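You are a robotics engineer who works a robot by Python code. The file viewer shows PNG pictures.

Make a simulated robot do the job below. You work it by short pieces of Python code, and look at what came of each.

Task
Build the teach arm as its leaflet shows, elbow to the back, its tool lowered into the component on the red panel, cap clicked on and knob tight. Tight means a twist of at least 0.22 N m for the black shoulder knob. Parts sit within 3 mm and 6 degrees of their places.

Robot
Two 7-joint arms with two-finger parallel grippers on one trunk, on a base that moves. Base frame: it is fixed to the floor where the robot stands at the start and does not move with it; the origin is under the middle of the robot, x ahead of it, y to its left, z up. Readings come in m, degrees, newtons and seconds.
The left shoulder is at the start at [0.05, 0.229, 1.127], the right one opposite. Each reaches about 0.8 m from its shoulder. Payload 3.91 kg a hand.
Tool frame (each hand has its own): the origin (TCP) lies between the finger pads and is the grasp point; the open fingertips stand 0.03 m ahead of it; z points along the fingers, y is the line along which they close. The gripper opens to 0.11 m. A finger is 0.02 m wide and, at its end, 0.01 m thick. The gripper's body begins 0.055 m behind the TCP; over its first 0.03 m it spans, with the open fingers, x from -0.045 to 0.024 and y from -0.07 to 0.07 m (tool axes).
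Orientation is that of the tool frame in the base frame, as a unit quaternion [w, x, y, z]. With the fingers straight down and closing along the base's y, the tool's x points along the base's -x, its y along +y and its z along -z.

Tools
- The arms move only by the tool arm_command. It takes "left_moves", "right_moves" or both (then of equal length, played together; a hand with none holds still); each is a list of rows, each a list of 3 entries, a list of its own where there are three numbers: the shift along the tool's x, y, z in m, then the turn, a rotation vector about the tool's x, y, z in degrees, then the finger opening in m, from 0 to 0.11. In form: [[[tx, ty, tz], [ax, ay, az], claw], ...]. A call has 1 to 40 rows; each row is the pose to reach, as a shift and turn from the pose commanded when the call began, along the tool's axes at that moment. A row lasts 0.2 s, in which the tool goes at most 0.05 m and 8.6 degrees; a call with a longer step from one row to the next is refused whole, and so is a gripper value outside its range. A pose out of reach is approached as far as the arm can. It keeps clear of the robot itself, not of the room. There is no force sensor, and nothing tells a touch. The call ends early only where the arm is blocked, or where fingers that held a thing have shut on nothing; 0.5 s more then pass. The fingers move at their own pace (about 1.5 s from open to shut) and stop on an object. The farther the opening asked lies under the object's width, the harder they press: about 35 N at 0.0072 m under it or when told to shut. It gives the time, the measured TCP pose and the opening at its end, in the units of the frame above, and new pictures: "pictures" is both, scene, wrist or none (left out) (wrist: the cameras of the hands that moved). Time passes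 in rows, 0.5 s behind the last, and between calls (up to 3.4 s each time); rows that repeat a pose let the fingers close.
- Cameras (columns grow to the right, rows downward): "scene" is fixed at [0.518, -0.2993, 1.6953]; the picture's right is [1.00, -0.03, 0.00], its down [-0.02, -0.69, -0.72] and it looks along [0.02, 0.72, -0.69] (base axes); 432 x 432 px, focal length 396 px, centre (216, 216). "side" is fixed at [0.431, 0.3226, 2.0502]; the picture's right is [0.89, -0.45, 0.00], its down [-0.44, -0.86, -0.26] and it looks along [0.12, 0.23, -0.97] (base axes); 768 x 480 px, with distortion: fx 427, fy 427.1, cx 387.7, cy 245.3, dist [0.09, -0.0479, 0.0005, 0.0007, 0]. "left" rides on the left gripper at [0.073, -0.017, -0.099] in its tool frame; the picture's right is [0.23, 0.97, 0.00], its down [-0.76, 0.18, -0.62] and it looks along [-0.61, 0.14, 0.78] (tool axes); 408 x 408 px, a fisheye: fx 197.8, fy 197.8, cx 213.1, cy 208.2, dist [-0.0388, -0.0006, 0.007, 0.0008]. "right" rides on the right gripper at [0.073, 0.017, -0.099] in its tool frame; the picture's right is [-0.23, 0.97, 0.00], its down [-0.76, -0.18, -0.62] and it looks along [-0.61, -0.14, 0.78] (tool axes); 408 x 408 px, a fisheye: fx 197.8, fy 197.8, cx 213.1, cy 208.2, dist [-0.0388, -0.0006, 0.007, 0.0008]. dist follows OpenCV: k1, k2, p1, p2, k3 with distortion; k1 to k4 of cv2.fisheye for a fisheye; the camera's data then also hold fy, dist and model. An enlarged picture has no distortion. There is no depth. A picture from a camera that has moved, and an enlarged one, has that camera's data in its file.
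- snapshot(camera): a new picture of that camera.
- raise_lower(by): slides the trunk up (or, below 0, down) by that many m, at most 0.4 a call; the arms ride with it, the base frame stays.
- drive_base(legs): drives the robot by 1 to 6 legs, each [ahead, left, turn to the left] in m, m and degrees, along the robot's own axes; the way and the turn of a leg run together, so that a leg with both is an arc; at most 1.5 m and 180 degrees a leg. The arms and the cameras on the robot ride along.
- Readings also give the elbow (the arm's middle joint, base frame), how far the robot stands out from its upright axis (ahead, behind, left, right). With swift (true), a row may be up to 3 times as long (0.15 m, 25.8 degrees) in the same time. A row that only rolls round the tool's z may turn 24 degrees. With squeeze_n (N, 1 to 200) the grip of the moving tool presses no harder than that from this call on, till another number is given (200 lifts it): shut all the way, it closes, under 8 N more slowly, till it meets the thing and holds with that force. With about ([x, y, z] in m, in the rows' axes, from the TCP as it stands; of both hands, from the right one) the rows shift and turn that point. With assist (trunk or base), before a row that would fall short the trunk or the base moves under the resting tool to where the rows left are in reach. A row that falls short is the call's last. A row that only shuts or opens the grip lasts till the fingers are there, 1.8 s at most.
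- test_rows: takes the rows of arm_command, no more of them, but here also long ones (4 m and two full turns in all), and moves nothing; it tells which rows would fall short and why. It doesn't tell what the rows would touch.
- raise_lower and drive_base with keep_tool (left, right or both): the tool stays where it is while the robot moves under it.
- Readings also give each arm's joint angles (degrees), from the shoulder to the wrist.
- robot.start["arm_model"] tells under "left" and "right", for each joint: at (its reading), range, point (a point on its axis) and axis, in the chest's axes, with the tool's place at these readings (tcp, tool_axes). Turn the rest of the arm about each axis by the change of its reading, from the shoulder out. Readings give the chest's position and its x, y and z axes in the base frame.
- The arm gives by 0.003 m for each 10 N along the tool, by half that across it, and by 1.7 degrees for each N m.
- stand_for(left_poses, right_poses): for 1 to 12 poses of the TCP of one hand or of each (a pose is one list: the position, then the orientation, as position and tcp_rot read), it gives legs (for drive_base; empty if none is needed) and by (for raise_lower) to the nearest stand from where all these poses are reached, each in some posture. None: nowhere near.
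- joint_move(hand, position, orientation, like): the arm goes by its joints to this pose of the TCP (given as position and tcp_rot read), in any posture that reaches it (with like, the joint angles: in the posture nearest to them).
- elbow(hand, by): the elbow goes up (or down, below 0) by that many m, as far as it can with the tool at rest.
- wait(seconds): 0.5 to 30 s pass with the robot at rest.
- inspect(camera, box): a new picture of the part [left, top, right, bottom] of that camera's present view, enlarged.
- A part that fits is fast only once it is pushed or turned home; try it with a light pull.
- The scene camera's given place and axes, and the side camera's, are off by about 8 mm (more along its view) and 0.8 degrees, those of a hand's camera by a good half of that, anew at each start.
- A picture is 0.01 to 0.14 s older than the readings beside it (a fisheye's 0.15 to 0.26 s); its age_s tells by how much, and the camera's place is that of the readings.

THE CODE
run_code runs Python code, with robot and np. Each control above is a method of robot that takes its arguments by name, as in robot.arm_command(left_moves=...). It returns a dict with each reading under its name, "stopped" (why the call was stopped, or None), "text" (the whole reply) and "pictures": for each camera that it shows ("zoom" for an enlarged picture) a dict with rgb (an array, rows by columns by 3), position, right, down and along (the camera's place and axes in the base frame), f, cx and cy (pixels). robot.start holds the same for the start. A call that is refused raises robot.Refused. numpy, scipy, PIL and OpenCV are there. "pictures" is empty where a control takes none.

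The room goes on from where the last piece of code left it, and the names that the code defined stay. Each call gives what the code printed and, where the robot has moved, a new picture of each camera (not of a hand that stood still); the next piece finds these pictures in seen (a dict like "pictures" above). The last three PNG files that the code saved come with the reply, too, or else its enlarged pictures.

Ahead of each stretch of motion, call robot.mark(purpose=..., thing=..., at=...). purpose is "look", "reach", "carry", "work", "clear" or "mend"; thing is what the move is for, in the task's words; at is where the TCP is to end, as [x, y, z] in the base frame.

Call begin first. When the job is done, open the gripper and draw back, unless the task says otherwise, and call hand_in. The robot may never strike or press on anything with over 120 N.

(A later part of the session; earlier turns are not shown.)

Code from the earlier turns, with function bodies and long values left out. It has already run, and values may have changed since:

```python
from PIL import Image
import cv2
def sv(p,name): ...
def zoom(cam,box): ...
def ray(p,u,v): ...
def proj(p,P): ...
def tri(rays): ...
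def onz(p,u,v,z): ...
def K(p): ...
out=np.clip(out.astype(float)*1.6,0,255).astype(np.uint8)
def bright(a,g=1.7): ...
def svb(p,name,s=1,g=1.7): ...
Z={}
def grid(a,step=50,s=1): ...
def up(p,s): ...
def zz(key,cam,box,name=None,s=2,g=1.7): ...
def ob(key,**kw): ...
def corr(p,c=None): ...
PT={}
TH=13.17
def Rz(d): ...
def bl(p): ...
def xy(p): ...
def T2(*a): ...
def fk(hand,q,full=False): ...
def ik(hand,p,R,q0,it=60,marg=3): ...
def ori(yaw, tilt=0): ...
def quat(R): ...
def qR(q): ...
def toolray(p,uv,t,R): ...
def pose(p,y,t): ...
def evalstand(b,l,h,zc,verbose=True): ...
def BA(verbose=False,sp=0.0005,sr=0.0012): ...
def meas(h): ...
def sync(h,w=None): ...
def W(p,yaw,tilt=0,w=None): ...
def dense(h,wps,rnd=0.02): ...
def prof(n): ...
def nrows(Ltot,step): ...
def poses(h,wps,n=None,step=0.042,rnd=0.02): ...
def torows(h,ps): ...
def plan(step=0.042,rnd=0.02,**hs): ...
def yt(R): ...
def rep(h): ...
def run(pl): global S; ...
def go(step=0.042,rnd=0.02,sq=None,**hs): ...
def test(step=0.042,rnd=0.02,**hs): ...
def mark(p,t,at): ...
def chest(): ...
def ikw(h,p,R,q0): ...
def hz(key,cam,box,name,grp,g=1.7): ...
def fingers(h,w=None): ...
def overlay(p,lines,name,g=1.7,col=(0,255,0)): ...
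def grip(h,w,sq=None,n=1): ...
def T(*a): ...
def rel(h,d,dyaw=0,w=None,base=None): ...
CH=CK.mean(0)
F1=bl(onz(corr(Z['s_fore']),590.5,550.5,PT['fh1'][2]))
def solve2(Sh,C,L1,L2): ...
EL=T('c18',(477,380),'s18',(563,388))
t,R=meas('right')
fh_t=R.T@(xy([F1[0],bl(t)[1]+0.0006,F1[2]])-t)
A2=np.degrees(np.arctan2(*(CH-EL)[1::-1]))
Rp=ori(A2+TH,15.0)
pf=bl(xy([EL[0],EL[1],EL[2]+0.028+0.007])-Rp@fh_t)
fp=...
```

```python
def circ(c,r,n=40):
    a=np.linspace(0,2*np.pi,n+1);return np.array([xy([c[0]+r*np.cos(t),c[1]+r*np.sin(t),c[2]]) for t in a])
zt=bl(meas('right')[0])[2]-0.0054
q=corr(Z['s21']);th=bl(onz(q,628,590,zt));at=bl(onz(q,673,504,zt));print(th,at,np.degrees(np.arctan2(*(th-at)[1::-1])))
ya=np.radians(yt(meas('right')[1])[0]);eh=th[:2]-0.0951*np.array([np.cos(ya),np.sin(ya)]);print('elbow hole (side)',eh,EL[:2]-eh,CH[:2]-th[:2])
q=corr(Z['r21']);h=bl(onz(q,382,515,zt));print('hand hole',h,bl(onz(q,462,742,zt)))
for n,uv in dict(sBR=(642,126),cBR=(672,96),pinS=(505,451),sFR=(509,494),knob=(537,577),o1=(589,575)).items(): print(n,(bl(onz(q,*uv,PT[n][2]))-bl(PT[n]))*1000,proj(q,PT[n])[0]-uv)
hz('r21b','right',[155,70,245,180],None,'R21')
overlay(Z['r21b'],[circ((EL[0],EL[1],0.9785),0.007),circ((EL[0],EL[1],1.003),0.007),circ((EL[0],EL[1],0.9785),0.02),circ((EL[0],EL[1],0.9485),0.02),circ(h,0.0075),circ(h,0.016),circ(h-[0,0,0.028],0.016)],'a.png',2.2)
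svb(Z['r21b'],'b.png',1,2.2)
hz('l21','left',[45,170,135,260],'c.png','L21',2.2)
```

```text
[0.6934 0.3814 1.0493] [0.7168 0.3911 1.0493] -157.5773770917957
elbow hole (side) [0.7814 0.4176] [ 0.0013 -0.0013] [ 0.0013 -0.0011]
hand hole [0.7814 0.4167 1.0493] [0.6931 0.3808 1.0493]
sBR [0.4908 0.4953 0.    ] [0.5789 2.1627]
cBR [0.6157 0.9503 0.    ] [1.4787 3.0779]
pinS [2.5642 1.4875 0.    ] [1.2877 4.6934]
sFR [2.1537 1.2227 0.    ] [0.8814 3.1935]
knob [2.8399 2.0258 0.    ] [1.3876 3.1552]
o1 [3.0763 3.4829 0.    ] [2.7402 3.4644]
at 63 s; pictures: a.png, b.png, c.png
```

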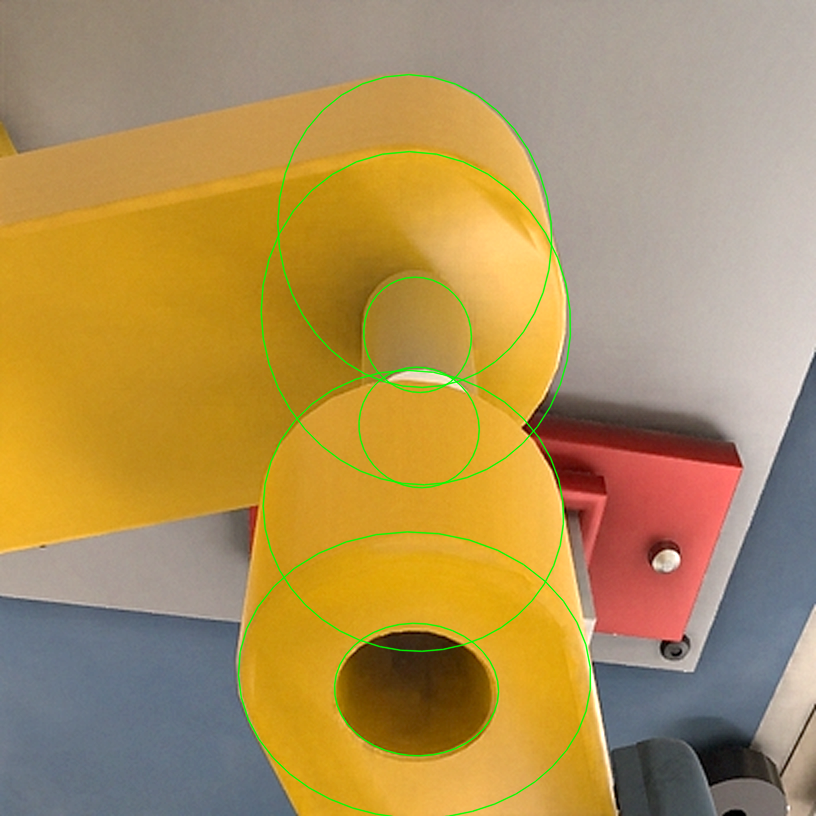

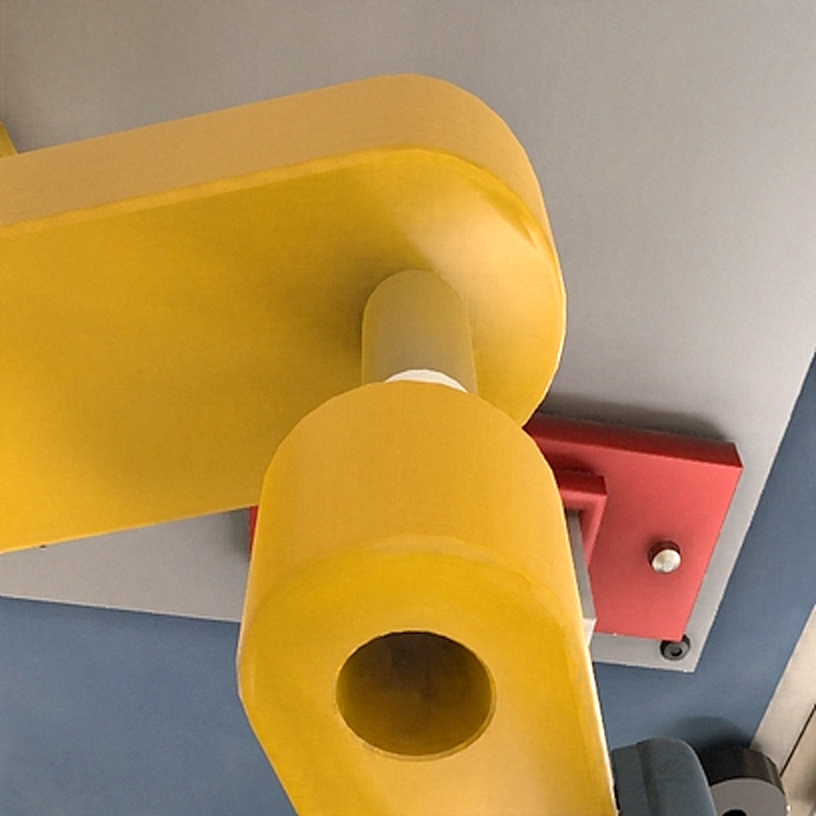

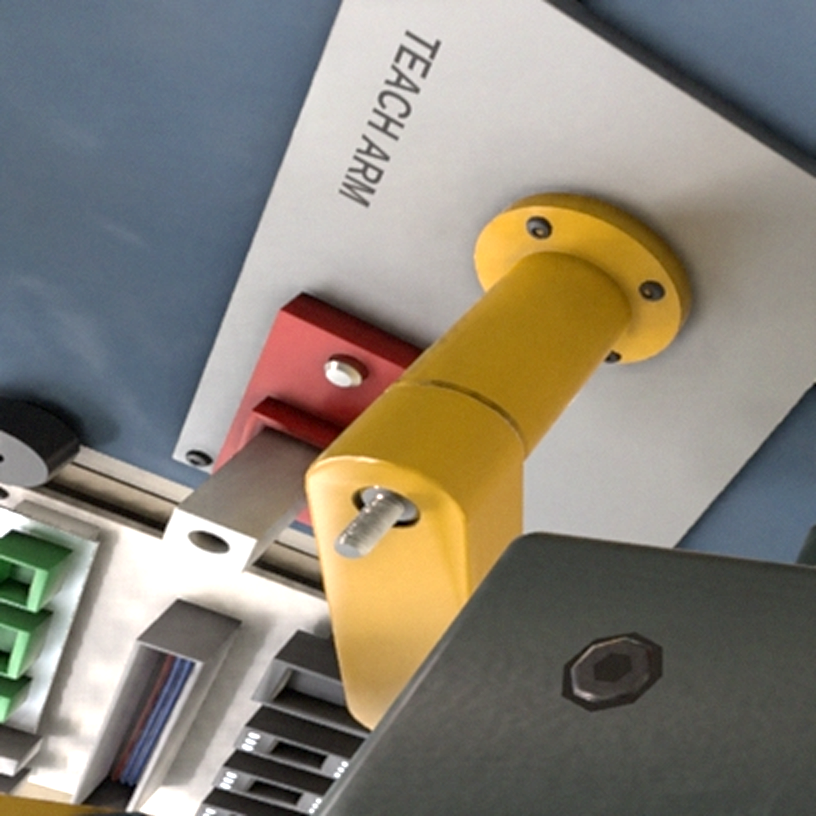

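```python
mark('work','forearm link onto the elbow pin',(0.7506,0.4022,1.012))
go(right=[rel('right',(0.0003,-0.0009,-0.0135))],step=0.004)
hz('r22','right',[155,70,245,180],None,'R22')
zt=bl(meas('right')[0])[2]-0.0054
overlay(Z['r22'],[circ((EL[0],EL[1],0.9785),0.007),circ((EL[0],EL[1],0.9785),0.02),circ((EL[0],EL[1],0.9485),0.02),circ((EL[0],EL[1],zt),0.0075),circ((EL[0],EL[1],zt-0.028),0.016)],'a.png',2.2)
zz('s22','side',[360,210,488,290],None)
overlay(Z['s22'],[circ((CH[0],CH[1],zt),0.0075),circ(CH,0.006)],'b.png')
```

```text
right meas [0.7503 0.4001 1.0407] yaw,tilt,roll [-157.68   14.87    0.07] cmd [0.7511 0.4023 1.0425] w 0.0316 q [100.9, 7.0, -100.0, 78.3, -66.7, 94.1, 47.3] elbow [0.6714 0.1472 1.2515] chest z 1.1965 t 64.4
at 64 s; pictures: scene, right, side, a.png, b.png
```

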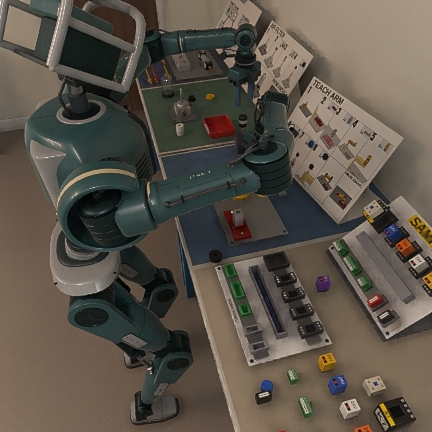

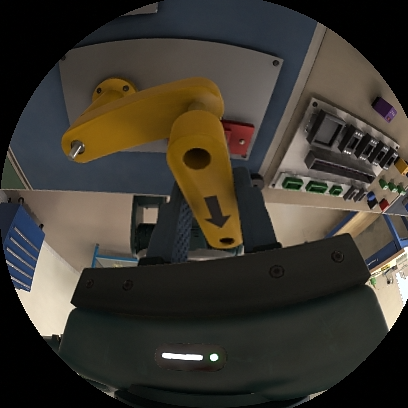

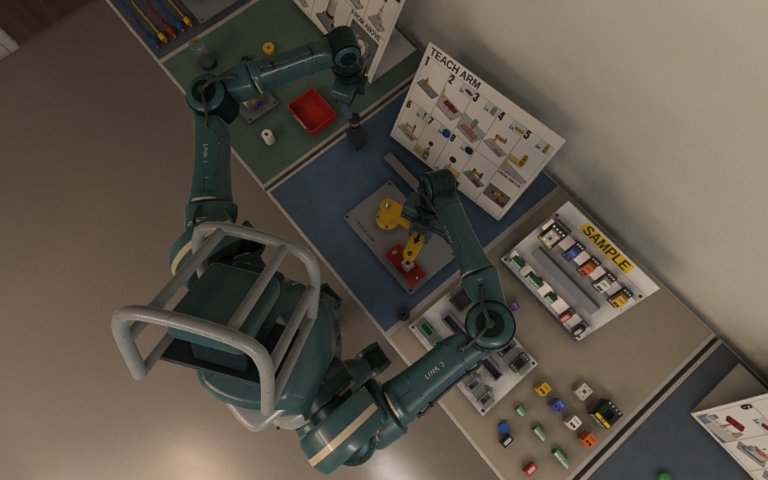

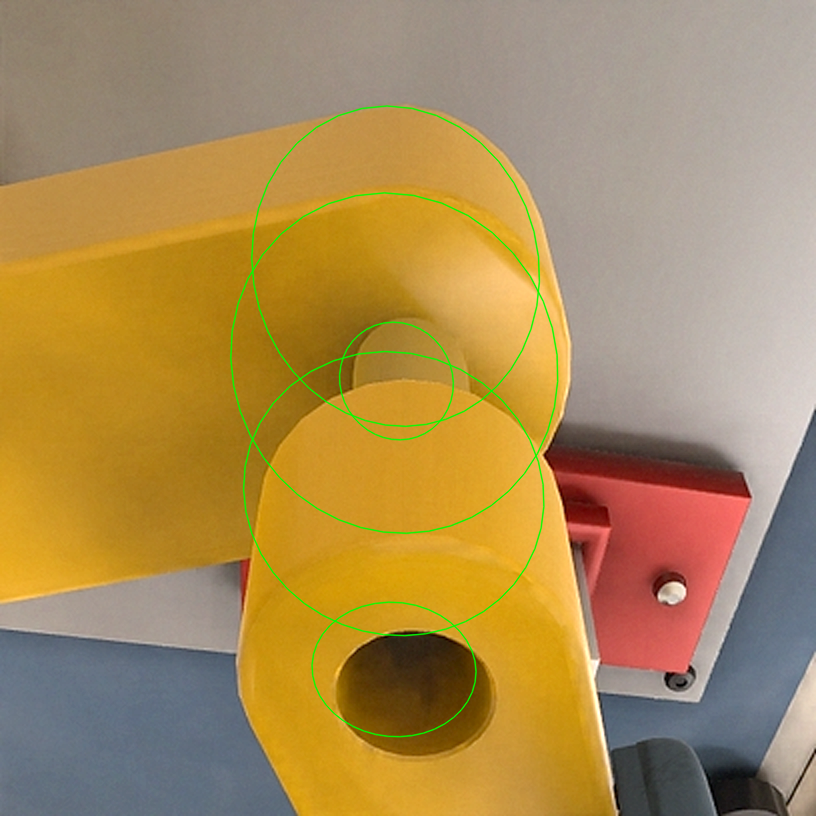

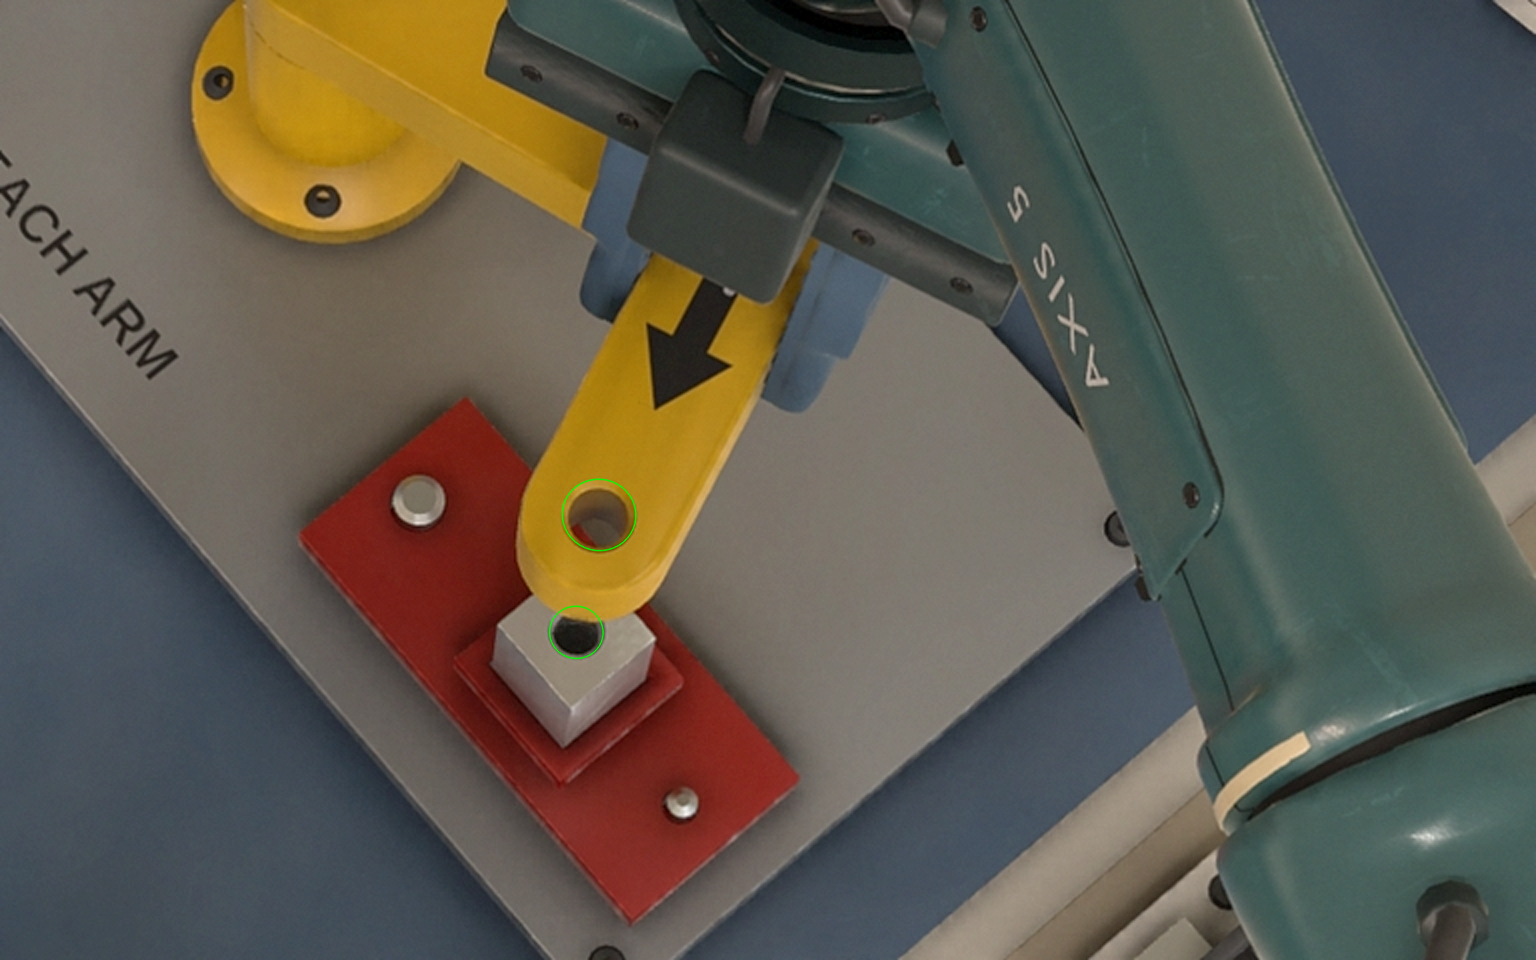

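```python
go(right=[rel('right',(0.0007,0.0005,-0.001)),rel('right',(0.0007,0.0005,-0.0305))],step=0.004,rnd=0)
hz('r23','right',[155,70,245,180],'a.png','R23',2.2)
zt=bl(meas('right')[0])[2]-0.0054
zz('s23','side',[360,210,488,290],None)
overlay(Z['s23'],[circ((CH[0],CH[1],1.0055),0.0075),circ(CH,0.006)],'b.png')
hz('l23','left',[45,195,135,285],'c.png','L23',2.2)
```

```text
right meas [0.7495 0.4019 1.0116] yaw,tilt,roll [-157.74   14.68   -0.11] cmd [0.7518 0.4028 1.012 ] w 0.0316 q [98.3, 6.8, -101.5, 78.2, -68.8, 91.4, 47.1] elbow [0.6785 0.1481 1.2358] chest z 1.1966 t 66.6
at 67 s; pictures: scene, right, side, a.png, b.png, c.png
```

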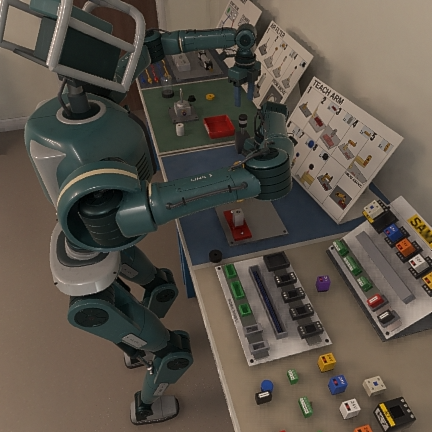

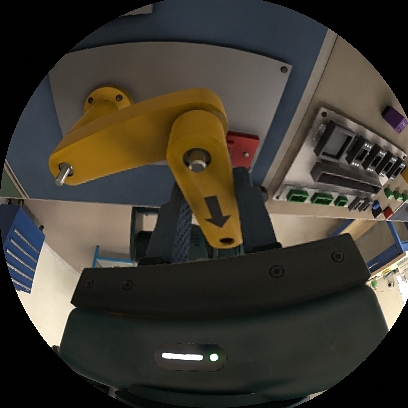

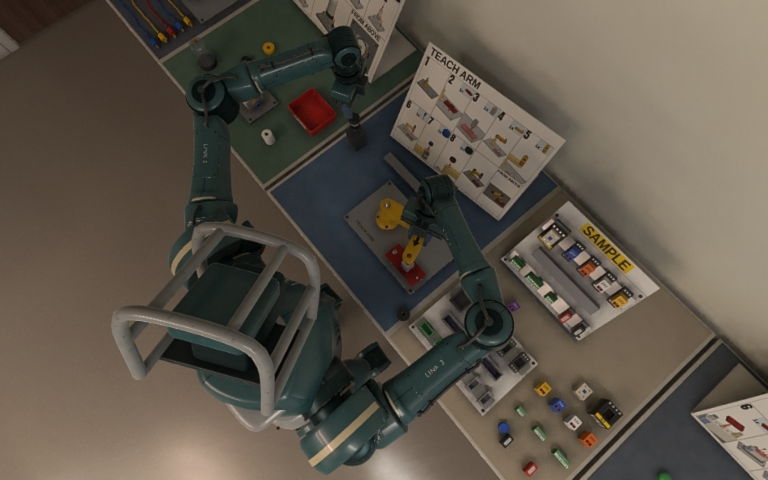

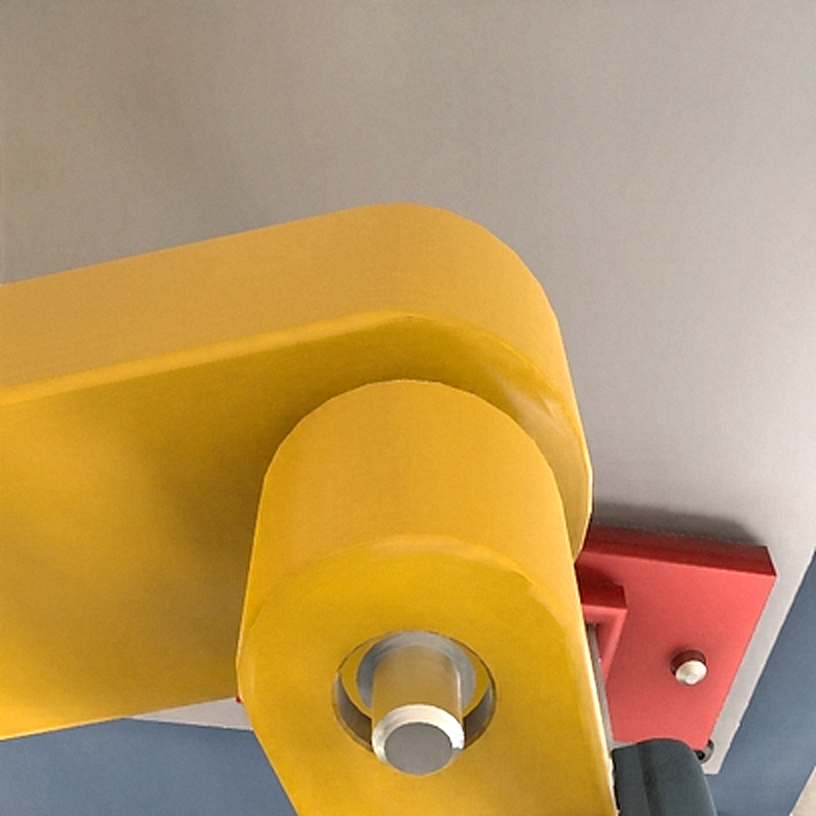

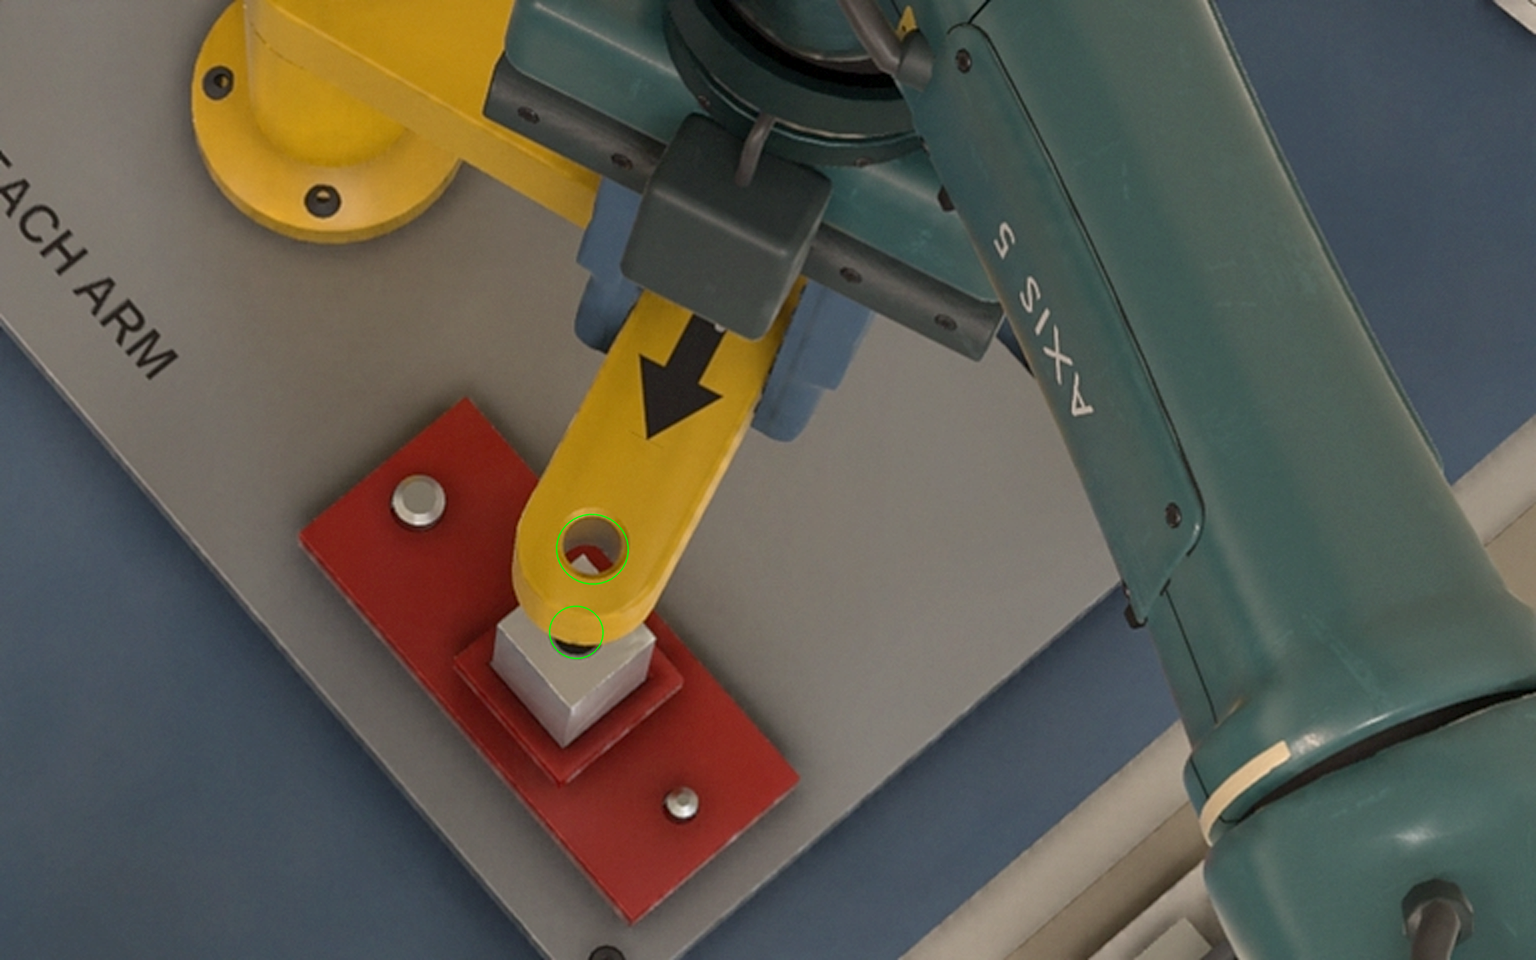

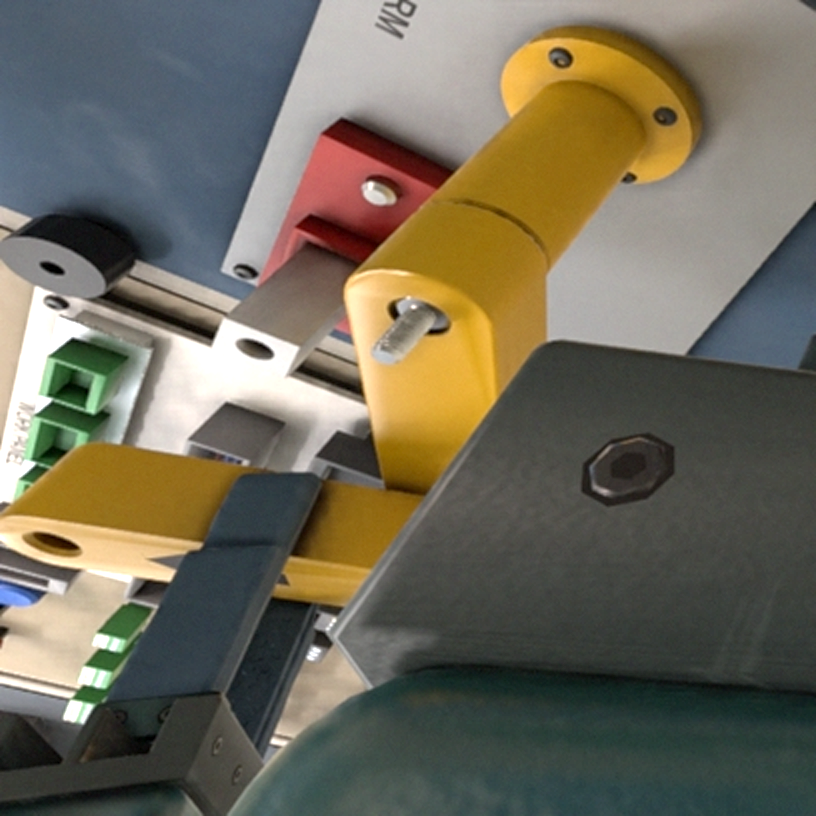

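```python
def zonaxis(p,uv,ax):
    o,d=ray(corr(p),*uv);o=bl(o);d=bl(d);s=((np.array(ax[:2])-o[:2])@d[:2])/(d[:2]@d[:2]);return o+s*d
h=bl(onz(corr(Z['r23']),415,697,zt));print(h,zonaxis(Z['r23'],(418,749),h),zonaxis(Z['r23'],(416,680),h))
overlay(Z['r23'],[circ(h,0.0075),circ(h,0.016),circ(h-[0,0,0.026],0.016),circ(h-[0,0,0.028],0.02),circ(h-[0,0,0.058],0.02)],'a.png',2.2)
```

```text
[0.7816 0.415  1.0062] [0.7817 0.4148 1.0135] [0.7816 0.4149 1.0037]
at 67 s; pictures: a.png
```

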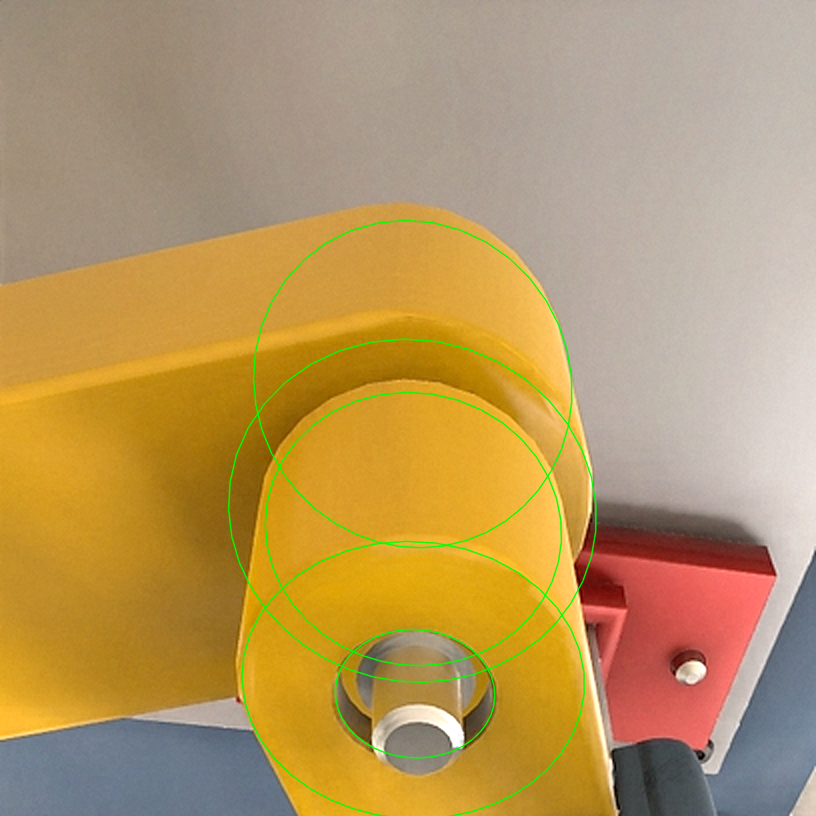

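```python
go(right=[rel('right',(-0.0004,0,-0.003))],step=0.003)
mark('clear','forearm link',(0.765,0.408,1.07))
grip('right',0.048)
CAP=bl(PT['cap']);print(CAP)
mark('reach','blue cap',(CAP[0],CAP[1],0.95))
go(right=[W((0.765,0.408,1.072),A2,14,0.05),W((0.72,0.20,1.07),-125,4),W((CAP[0]+0.01,CAP[1]+0.01,0.99),-92,0),W((CAP[0],CAP[1]+0.002,0.95),-90,0,0.048)],rnd=0.035,step=0.043)
zz('s24','side',[350,190,478,290],'a.png')
zz('c24','scene',[210,140,300,230],'b.png')
hz('l24','left',[160,90,280,210],'c.png','L24',2.2)
```

```text
right meas [0.7496 0.4016 1.0093] yaw,tilt,roll [-157.61   14.76   -0.27] cmd [0.7514 0.4028 1.009 ] w 0.0316 q [98.1, 6.9, -101.6, 78.5, -68.9, 91.2, 47.0] elbow [0.6745 0.1472 1.2372] chest z 1.1966 t 67.1
right meas [0.7501 0.4029 1.0078] yaw,tilt,roll [-157.68   14.98    0.04] cmd [0.7514 0.4028 1.009 ] w 0.0474 q [97.8, 6.6, -101.9, 78.2, -69.1, 91.2, 47.0] elbow [0.6759 0.1487 1.2358] chest z 1.1965 t 68.0
[ 0.6123 -0.0897  0.8694]
right meas [ 0.6101 -0.0903  0.9494] yaw,tilt,roll [-89.93   0.25   0.05] cmd [ 0.6123 -0.0877  0.95  ] w 0.0474 q [99.8, 103.6, -109.0, 116.9, -96.6, 82.5, -75.7] elbow [ 0.3161 -0.1426  1.1801] chest z 1.197 t 71.9
at 72 s; pictures: scene, right, side, a.png, b.png, c.png
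```

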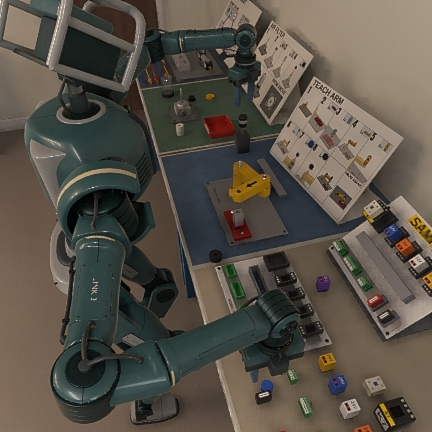

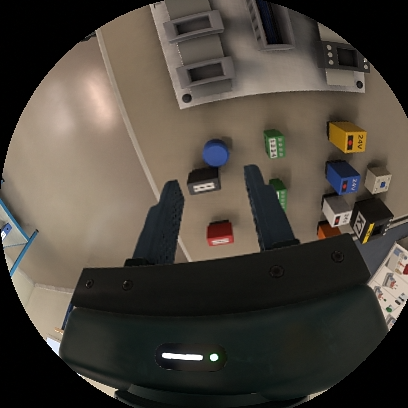

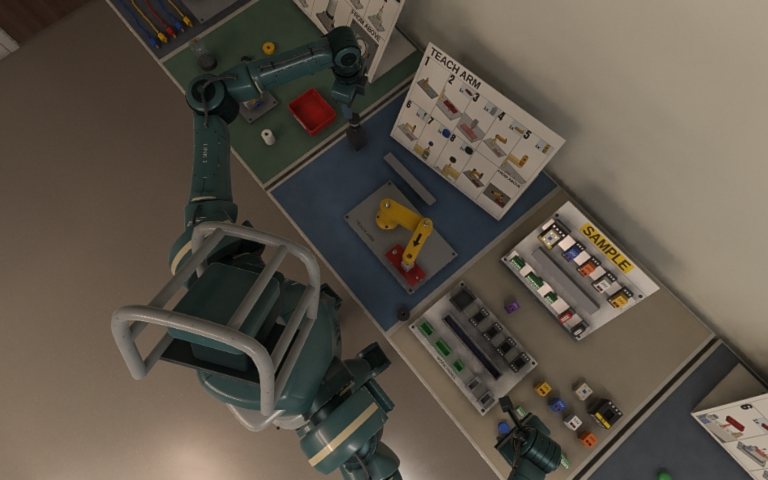

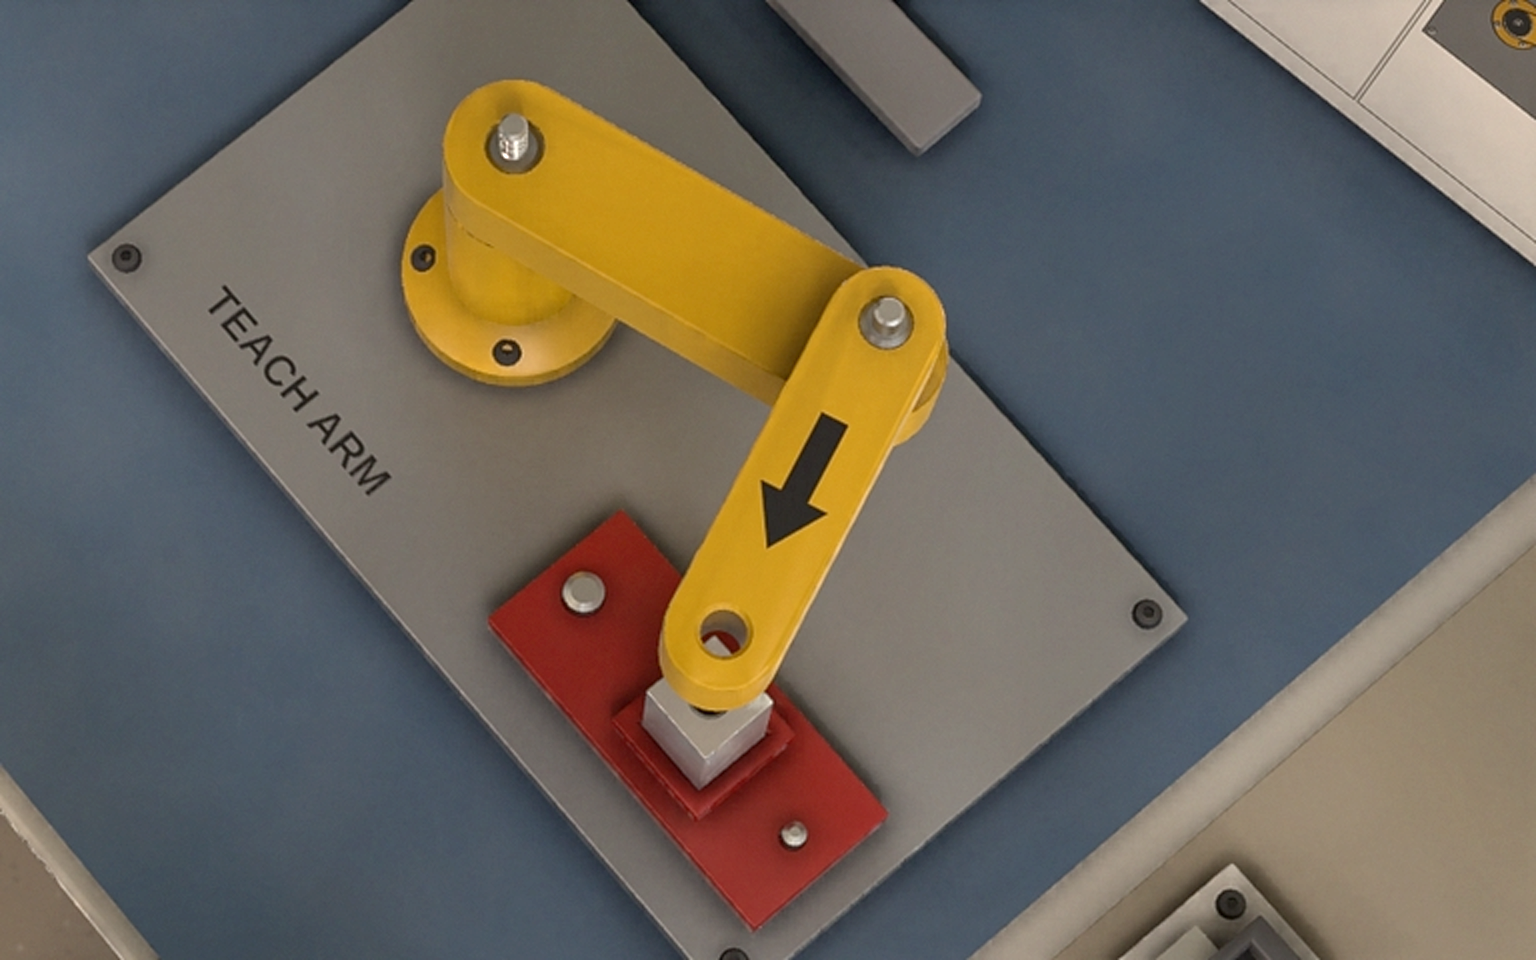

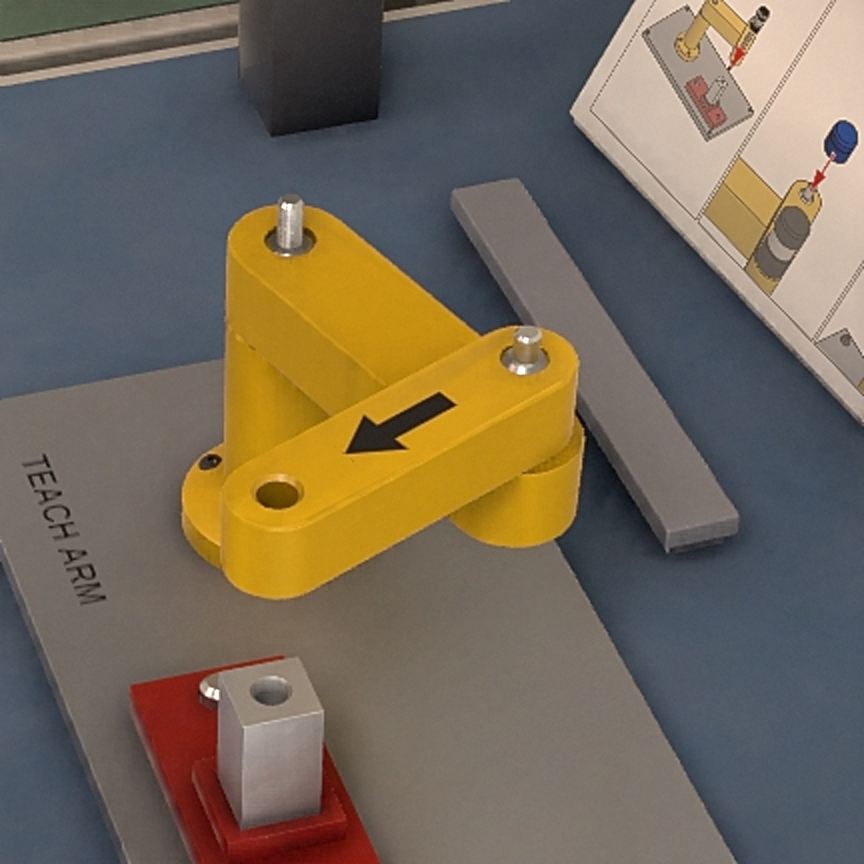

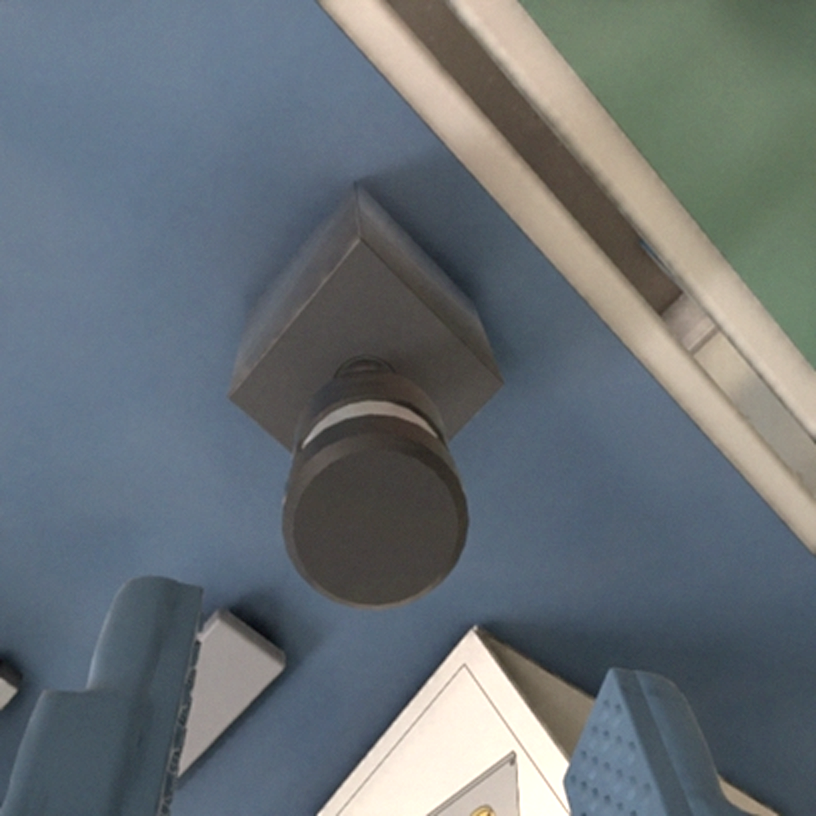

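```python
THo=T('c24',(278,492),'s24',(724,632));EL=T('c24',(528,333),'s24',(889,308));T('c24',(524,358),'s24',(886,322));print(CH)
zz('c_tool','scene',[207,97,279,169],None);zz('s_tool','side',[295,90,423,170],None)
tt=T('c_left',(735,86),'s_left',(927,101),'l24',(376,526));T('c_left',(735,86),'s_left',(927,101))
L=[circ(tt,0.0135),circ(tt-[0,0,0.002],0.0155),circ(tt-[0,0,0.014],0.0155),circ(tt-[0,0,0.044],0.0145),circ([tt[0],tt[1],0.923],0.006)]
overlay(Z['c_tool'],L,'a.png',2.4);overlay(Z['s_tool'],L,'b.png',2.4)
Image.fromarray(cv2.resize(out[755:895,290:420],None,fx=5,fy=5,interpolation=cv2.INTER_CUBIC)).save('c.png')
```

```text
[0.6953 0.38   1.0043] [0.12 0.12]
[0.7843 0.4171 1.0143] [0.06 0.06]
[0.7834 0.4163 1.0058] [0.13 0.13]
[0.6948 0.3803 0.9259]
[0.8358 0.7756 0.9978] [0.39 0.59 0.3 ]
[0.8364 0.7768 0.9966] [0.17 0.17]
at 72 s; pictures: a.png, b.png, c.png
```

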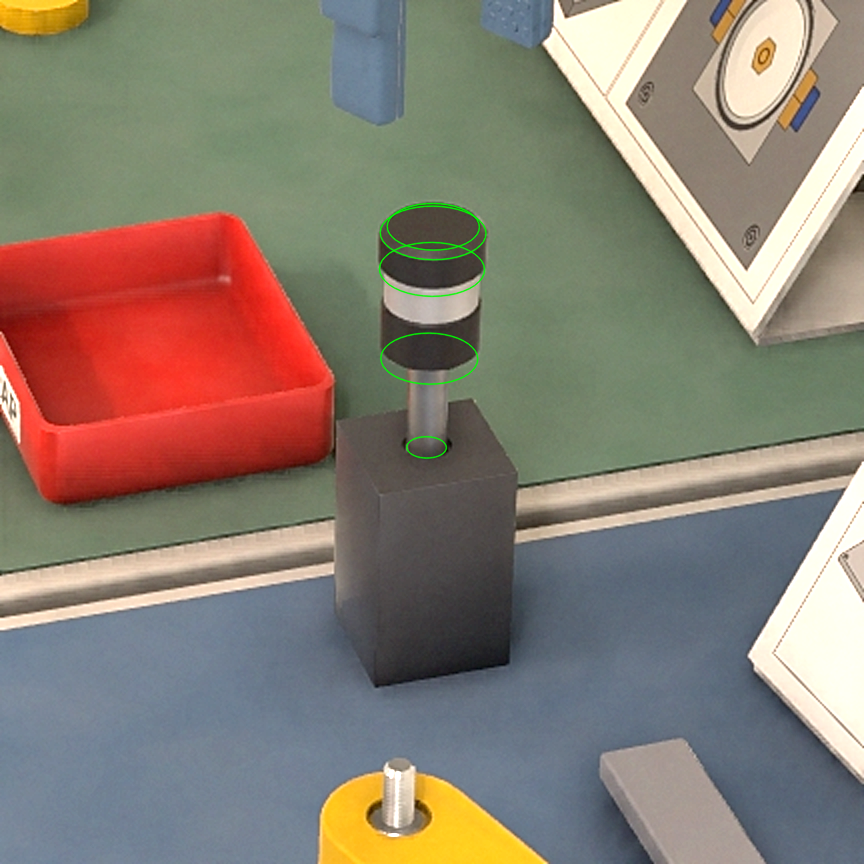

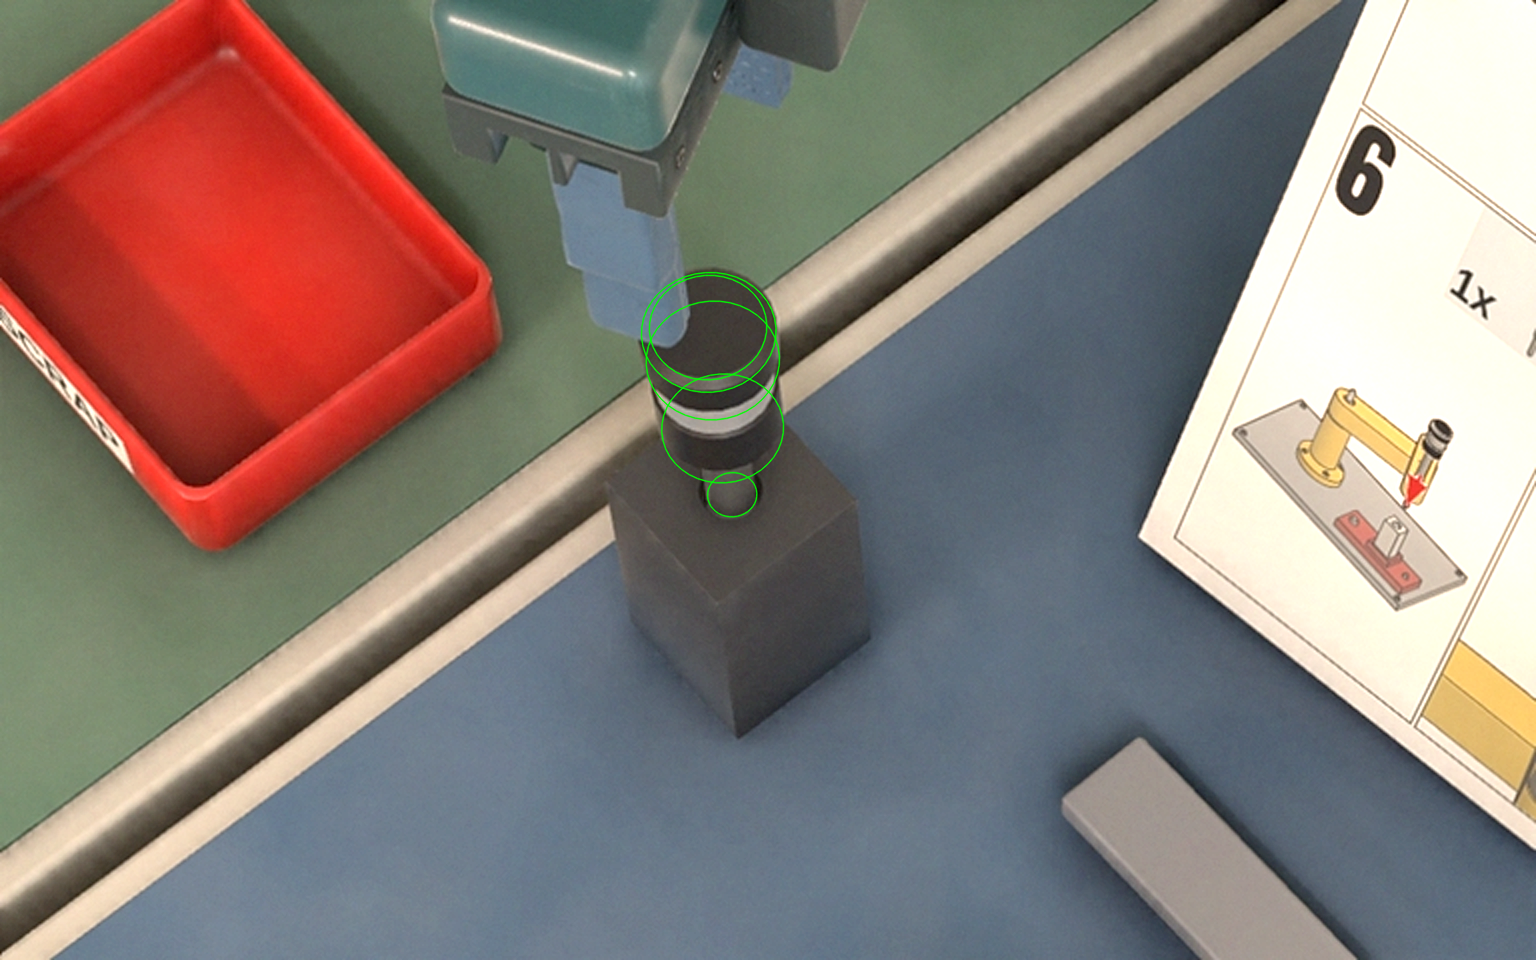

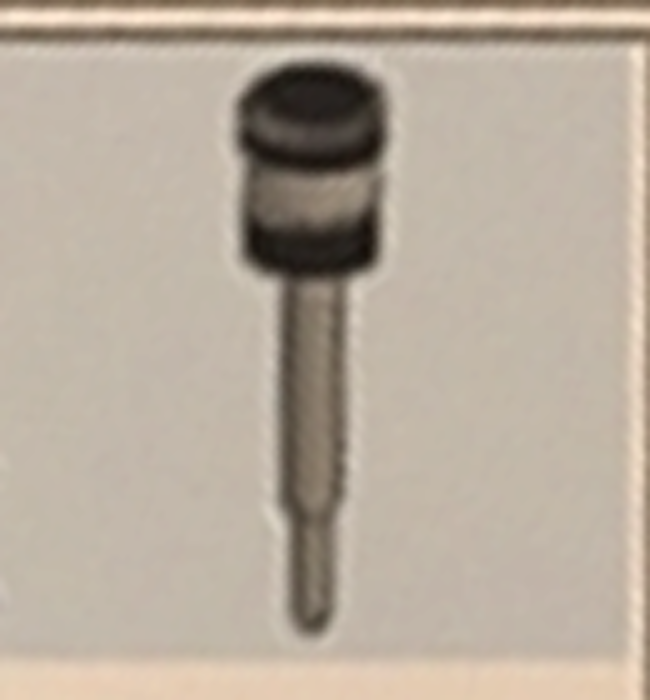

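```python
mark('reach','tool',(0.8363,0.7768,0.9915))
go(left=[W((0.8363,0.7768,0.9915),-60,0,0.048)],step=0.025)
zz('c25','scene',[207,97,279,169],'a.png',g=2.3);hz('l25','left',[160,110,290,240],'c.png','L25',2.2)
print(np.linalg.norm(Z['l25']['rgb'].mean((0,1))))
```

```text
left meas [0.8375 0.7771 0.9928] yaw,tilt,roll [-60.09  -0.14   0.32] cmd [0.8363 0.7768 0.9915] w 0.0495 q [92.2, 56.8, -95.8, 79.3, 91.7, -86.3, -37.9] elbow [0.5518 0.8707 1.2036] chest z 1.1971 t 73.3
79.2114140874031
at 73 s; pictures: scene, left, side, a.png, c.png
```

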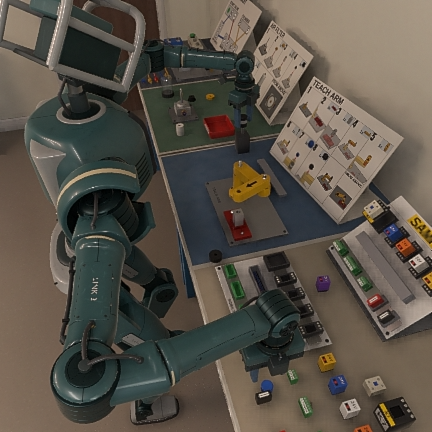

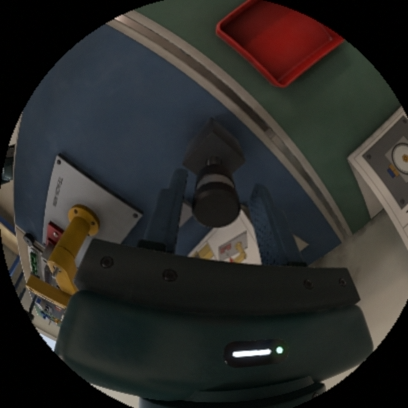

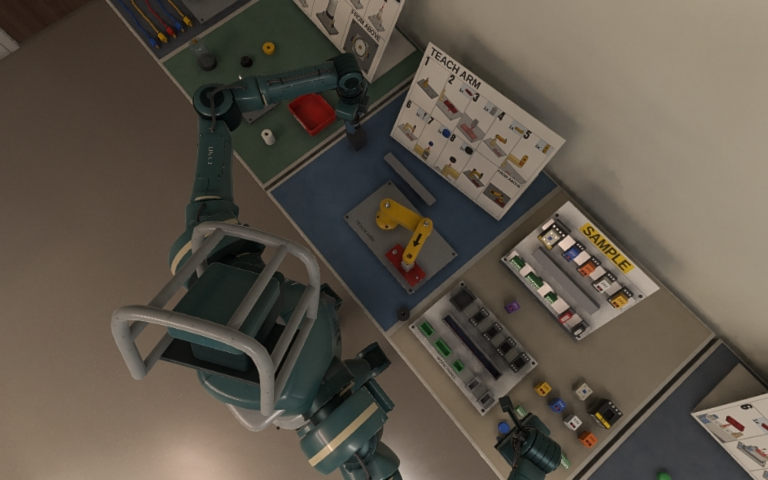

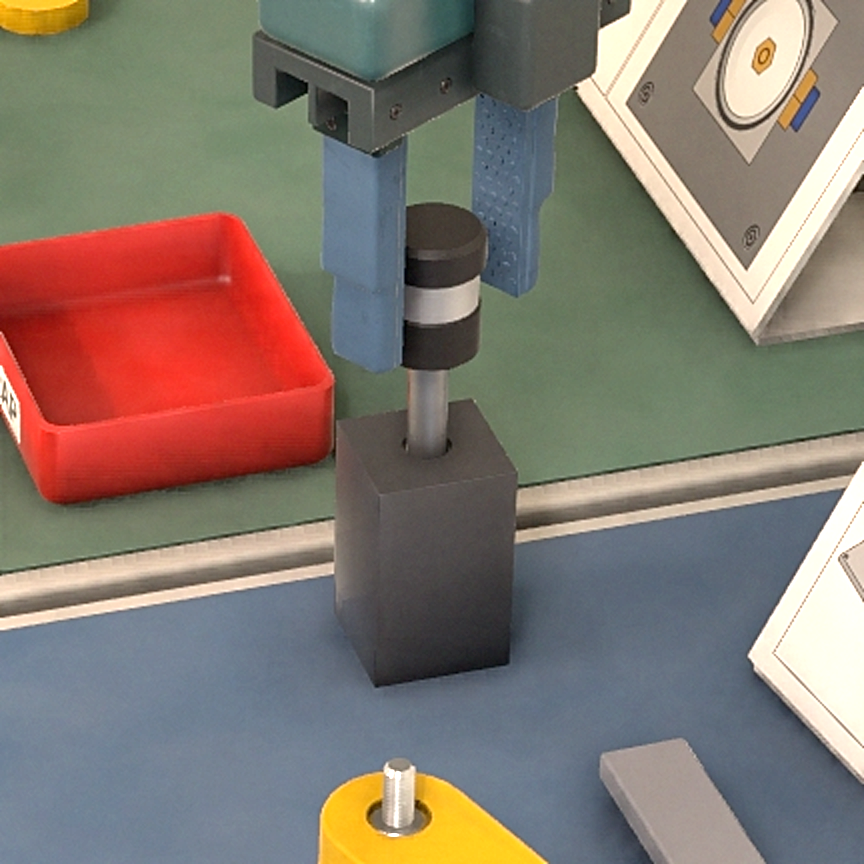

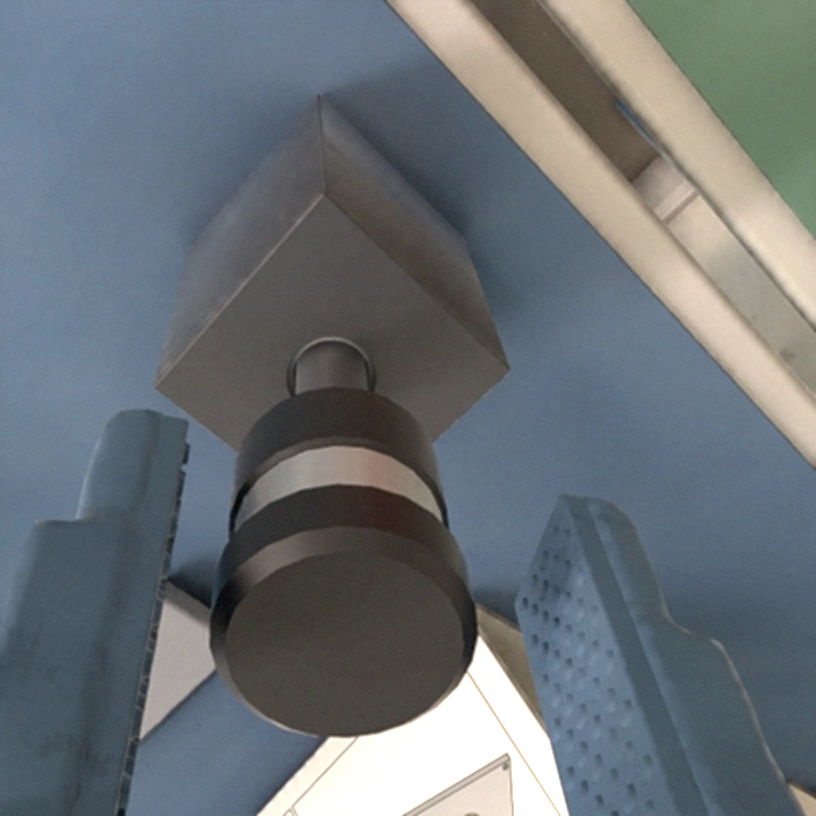

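```python
t,R=meas('left');print(R.T@(onz(corr(Z['l25']),346,645,0.997)-t))
grip('left',0.022)
tp=[rel('left',(0,0,0.115)),W((0.80,0.70,1.175),-66),W((0.6950,0.3802,1.18),-90),W((0.6950,0.3802,1.152),-90)]
test(left=tp,rnd=0.025,step=0.032)
```

```text
[ 0.0008 -0.0039 -0.0042]
left meas [0.8375 0.7769 0.9928] yaw,tilt,roll [-60.09  -0.14   0.32] cmd [0.8363 0.7768 0.9915] w 0.0309 q [92.2, 56.8, -95.8, 79.3, 91.7, -86.3, -37.9] elbow [0.5518 0.8707 1.2036] chest z 1.197 t 74.1
20 every row is in reach
at 74 s; pictures: scene, left, side
```

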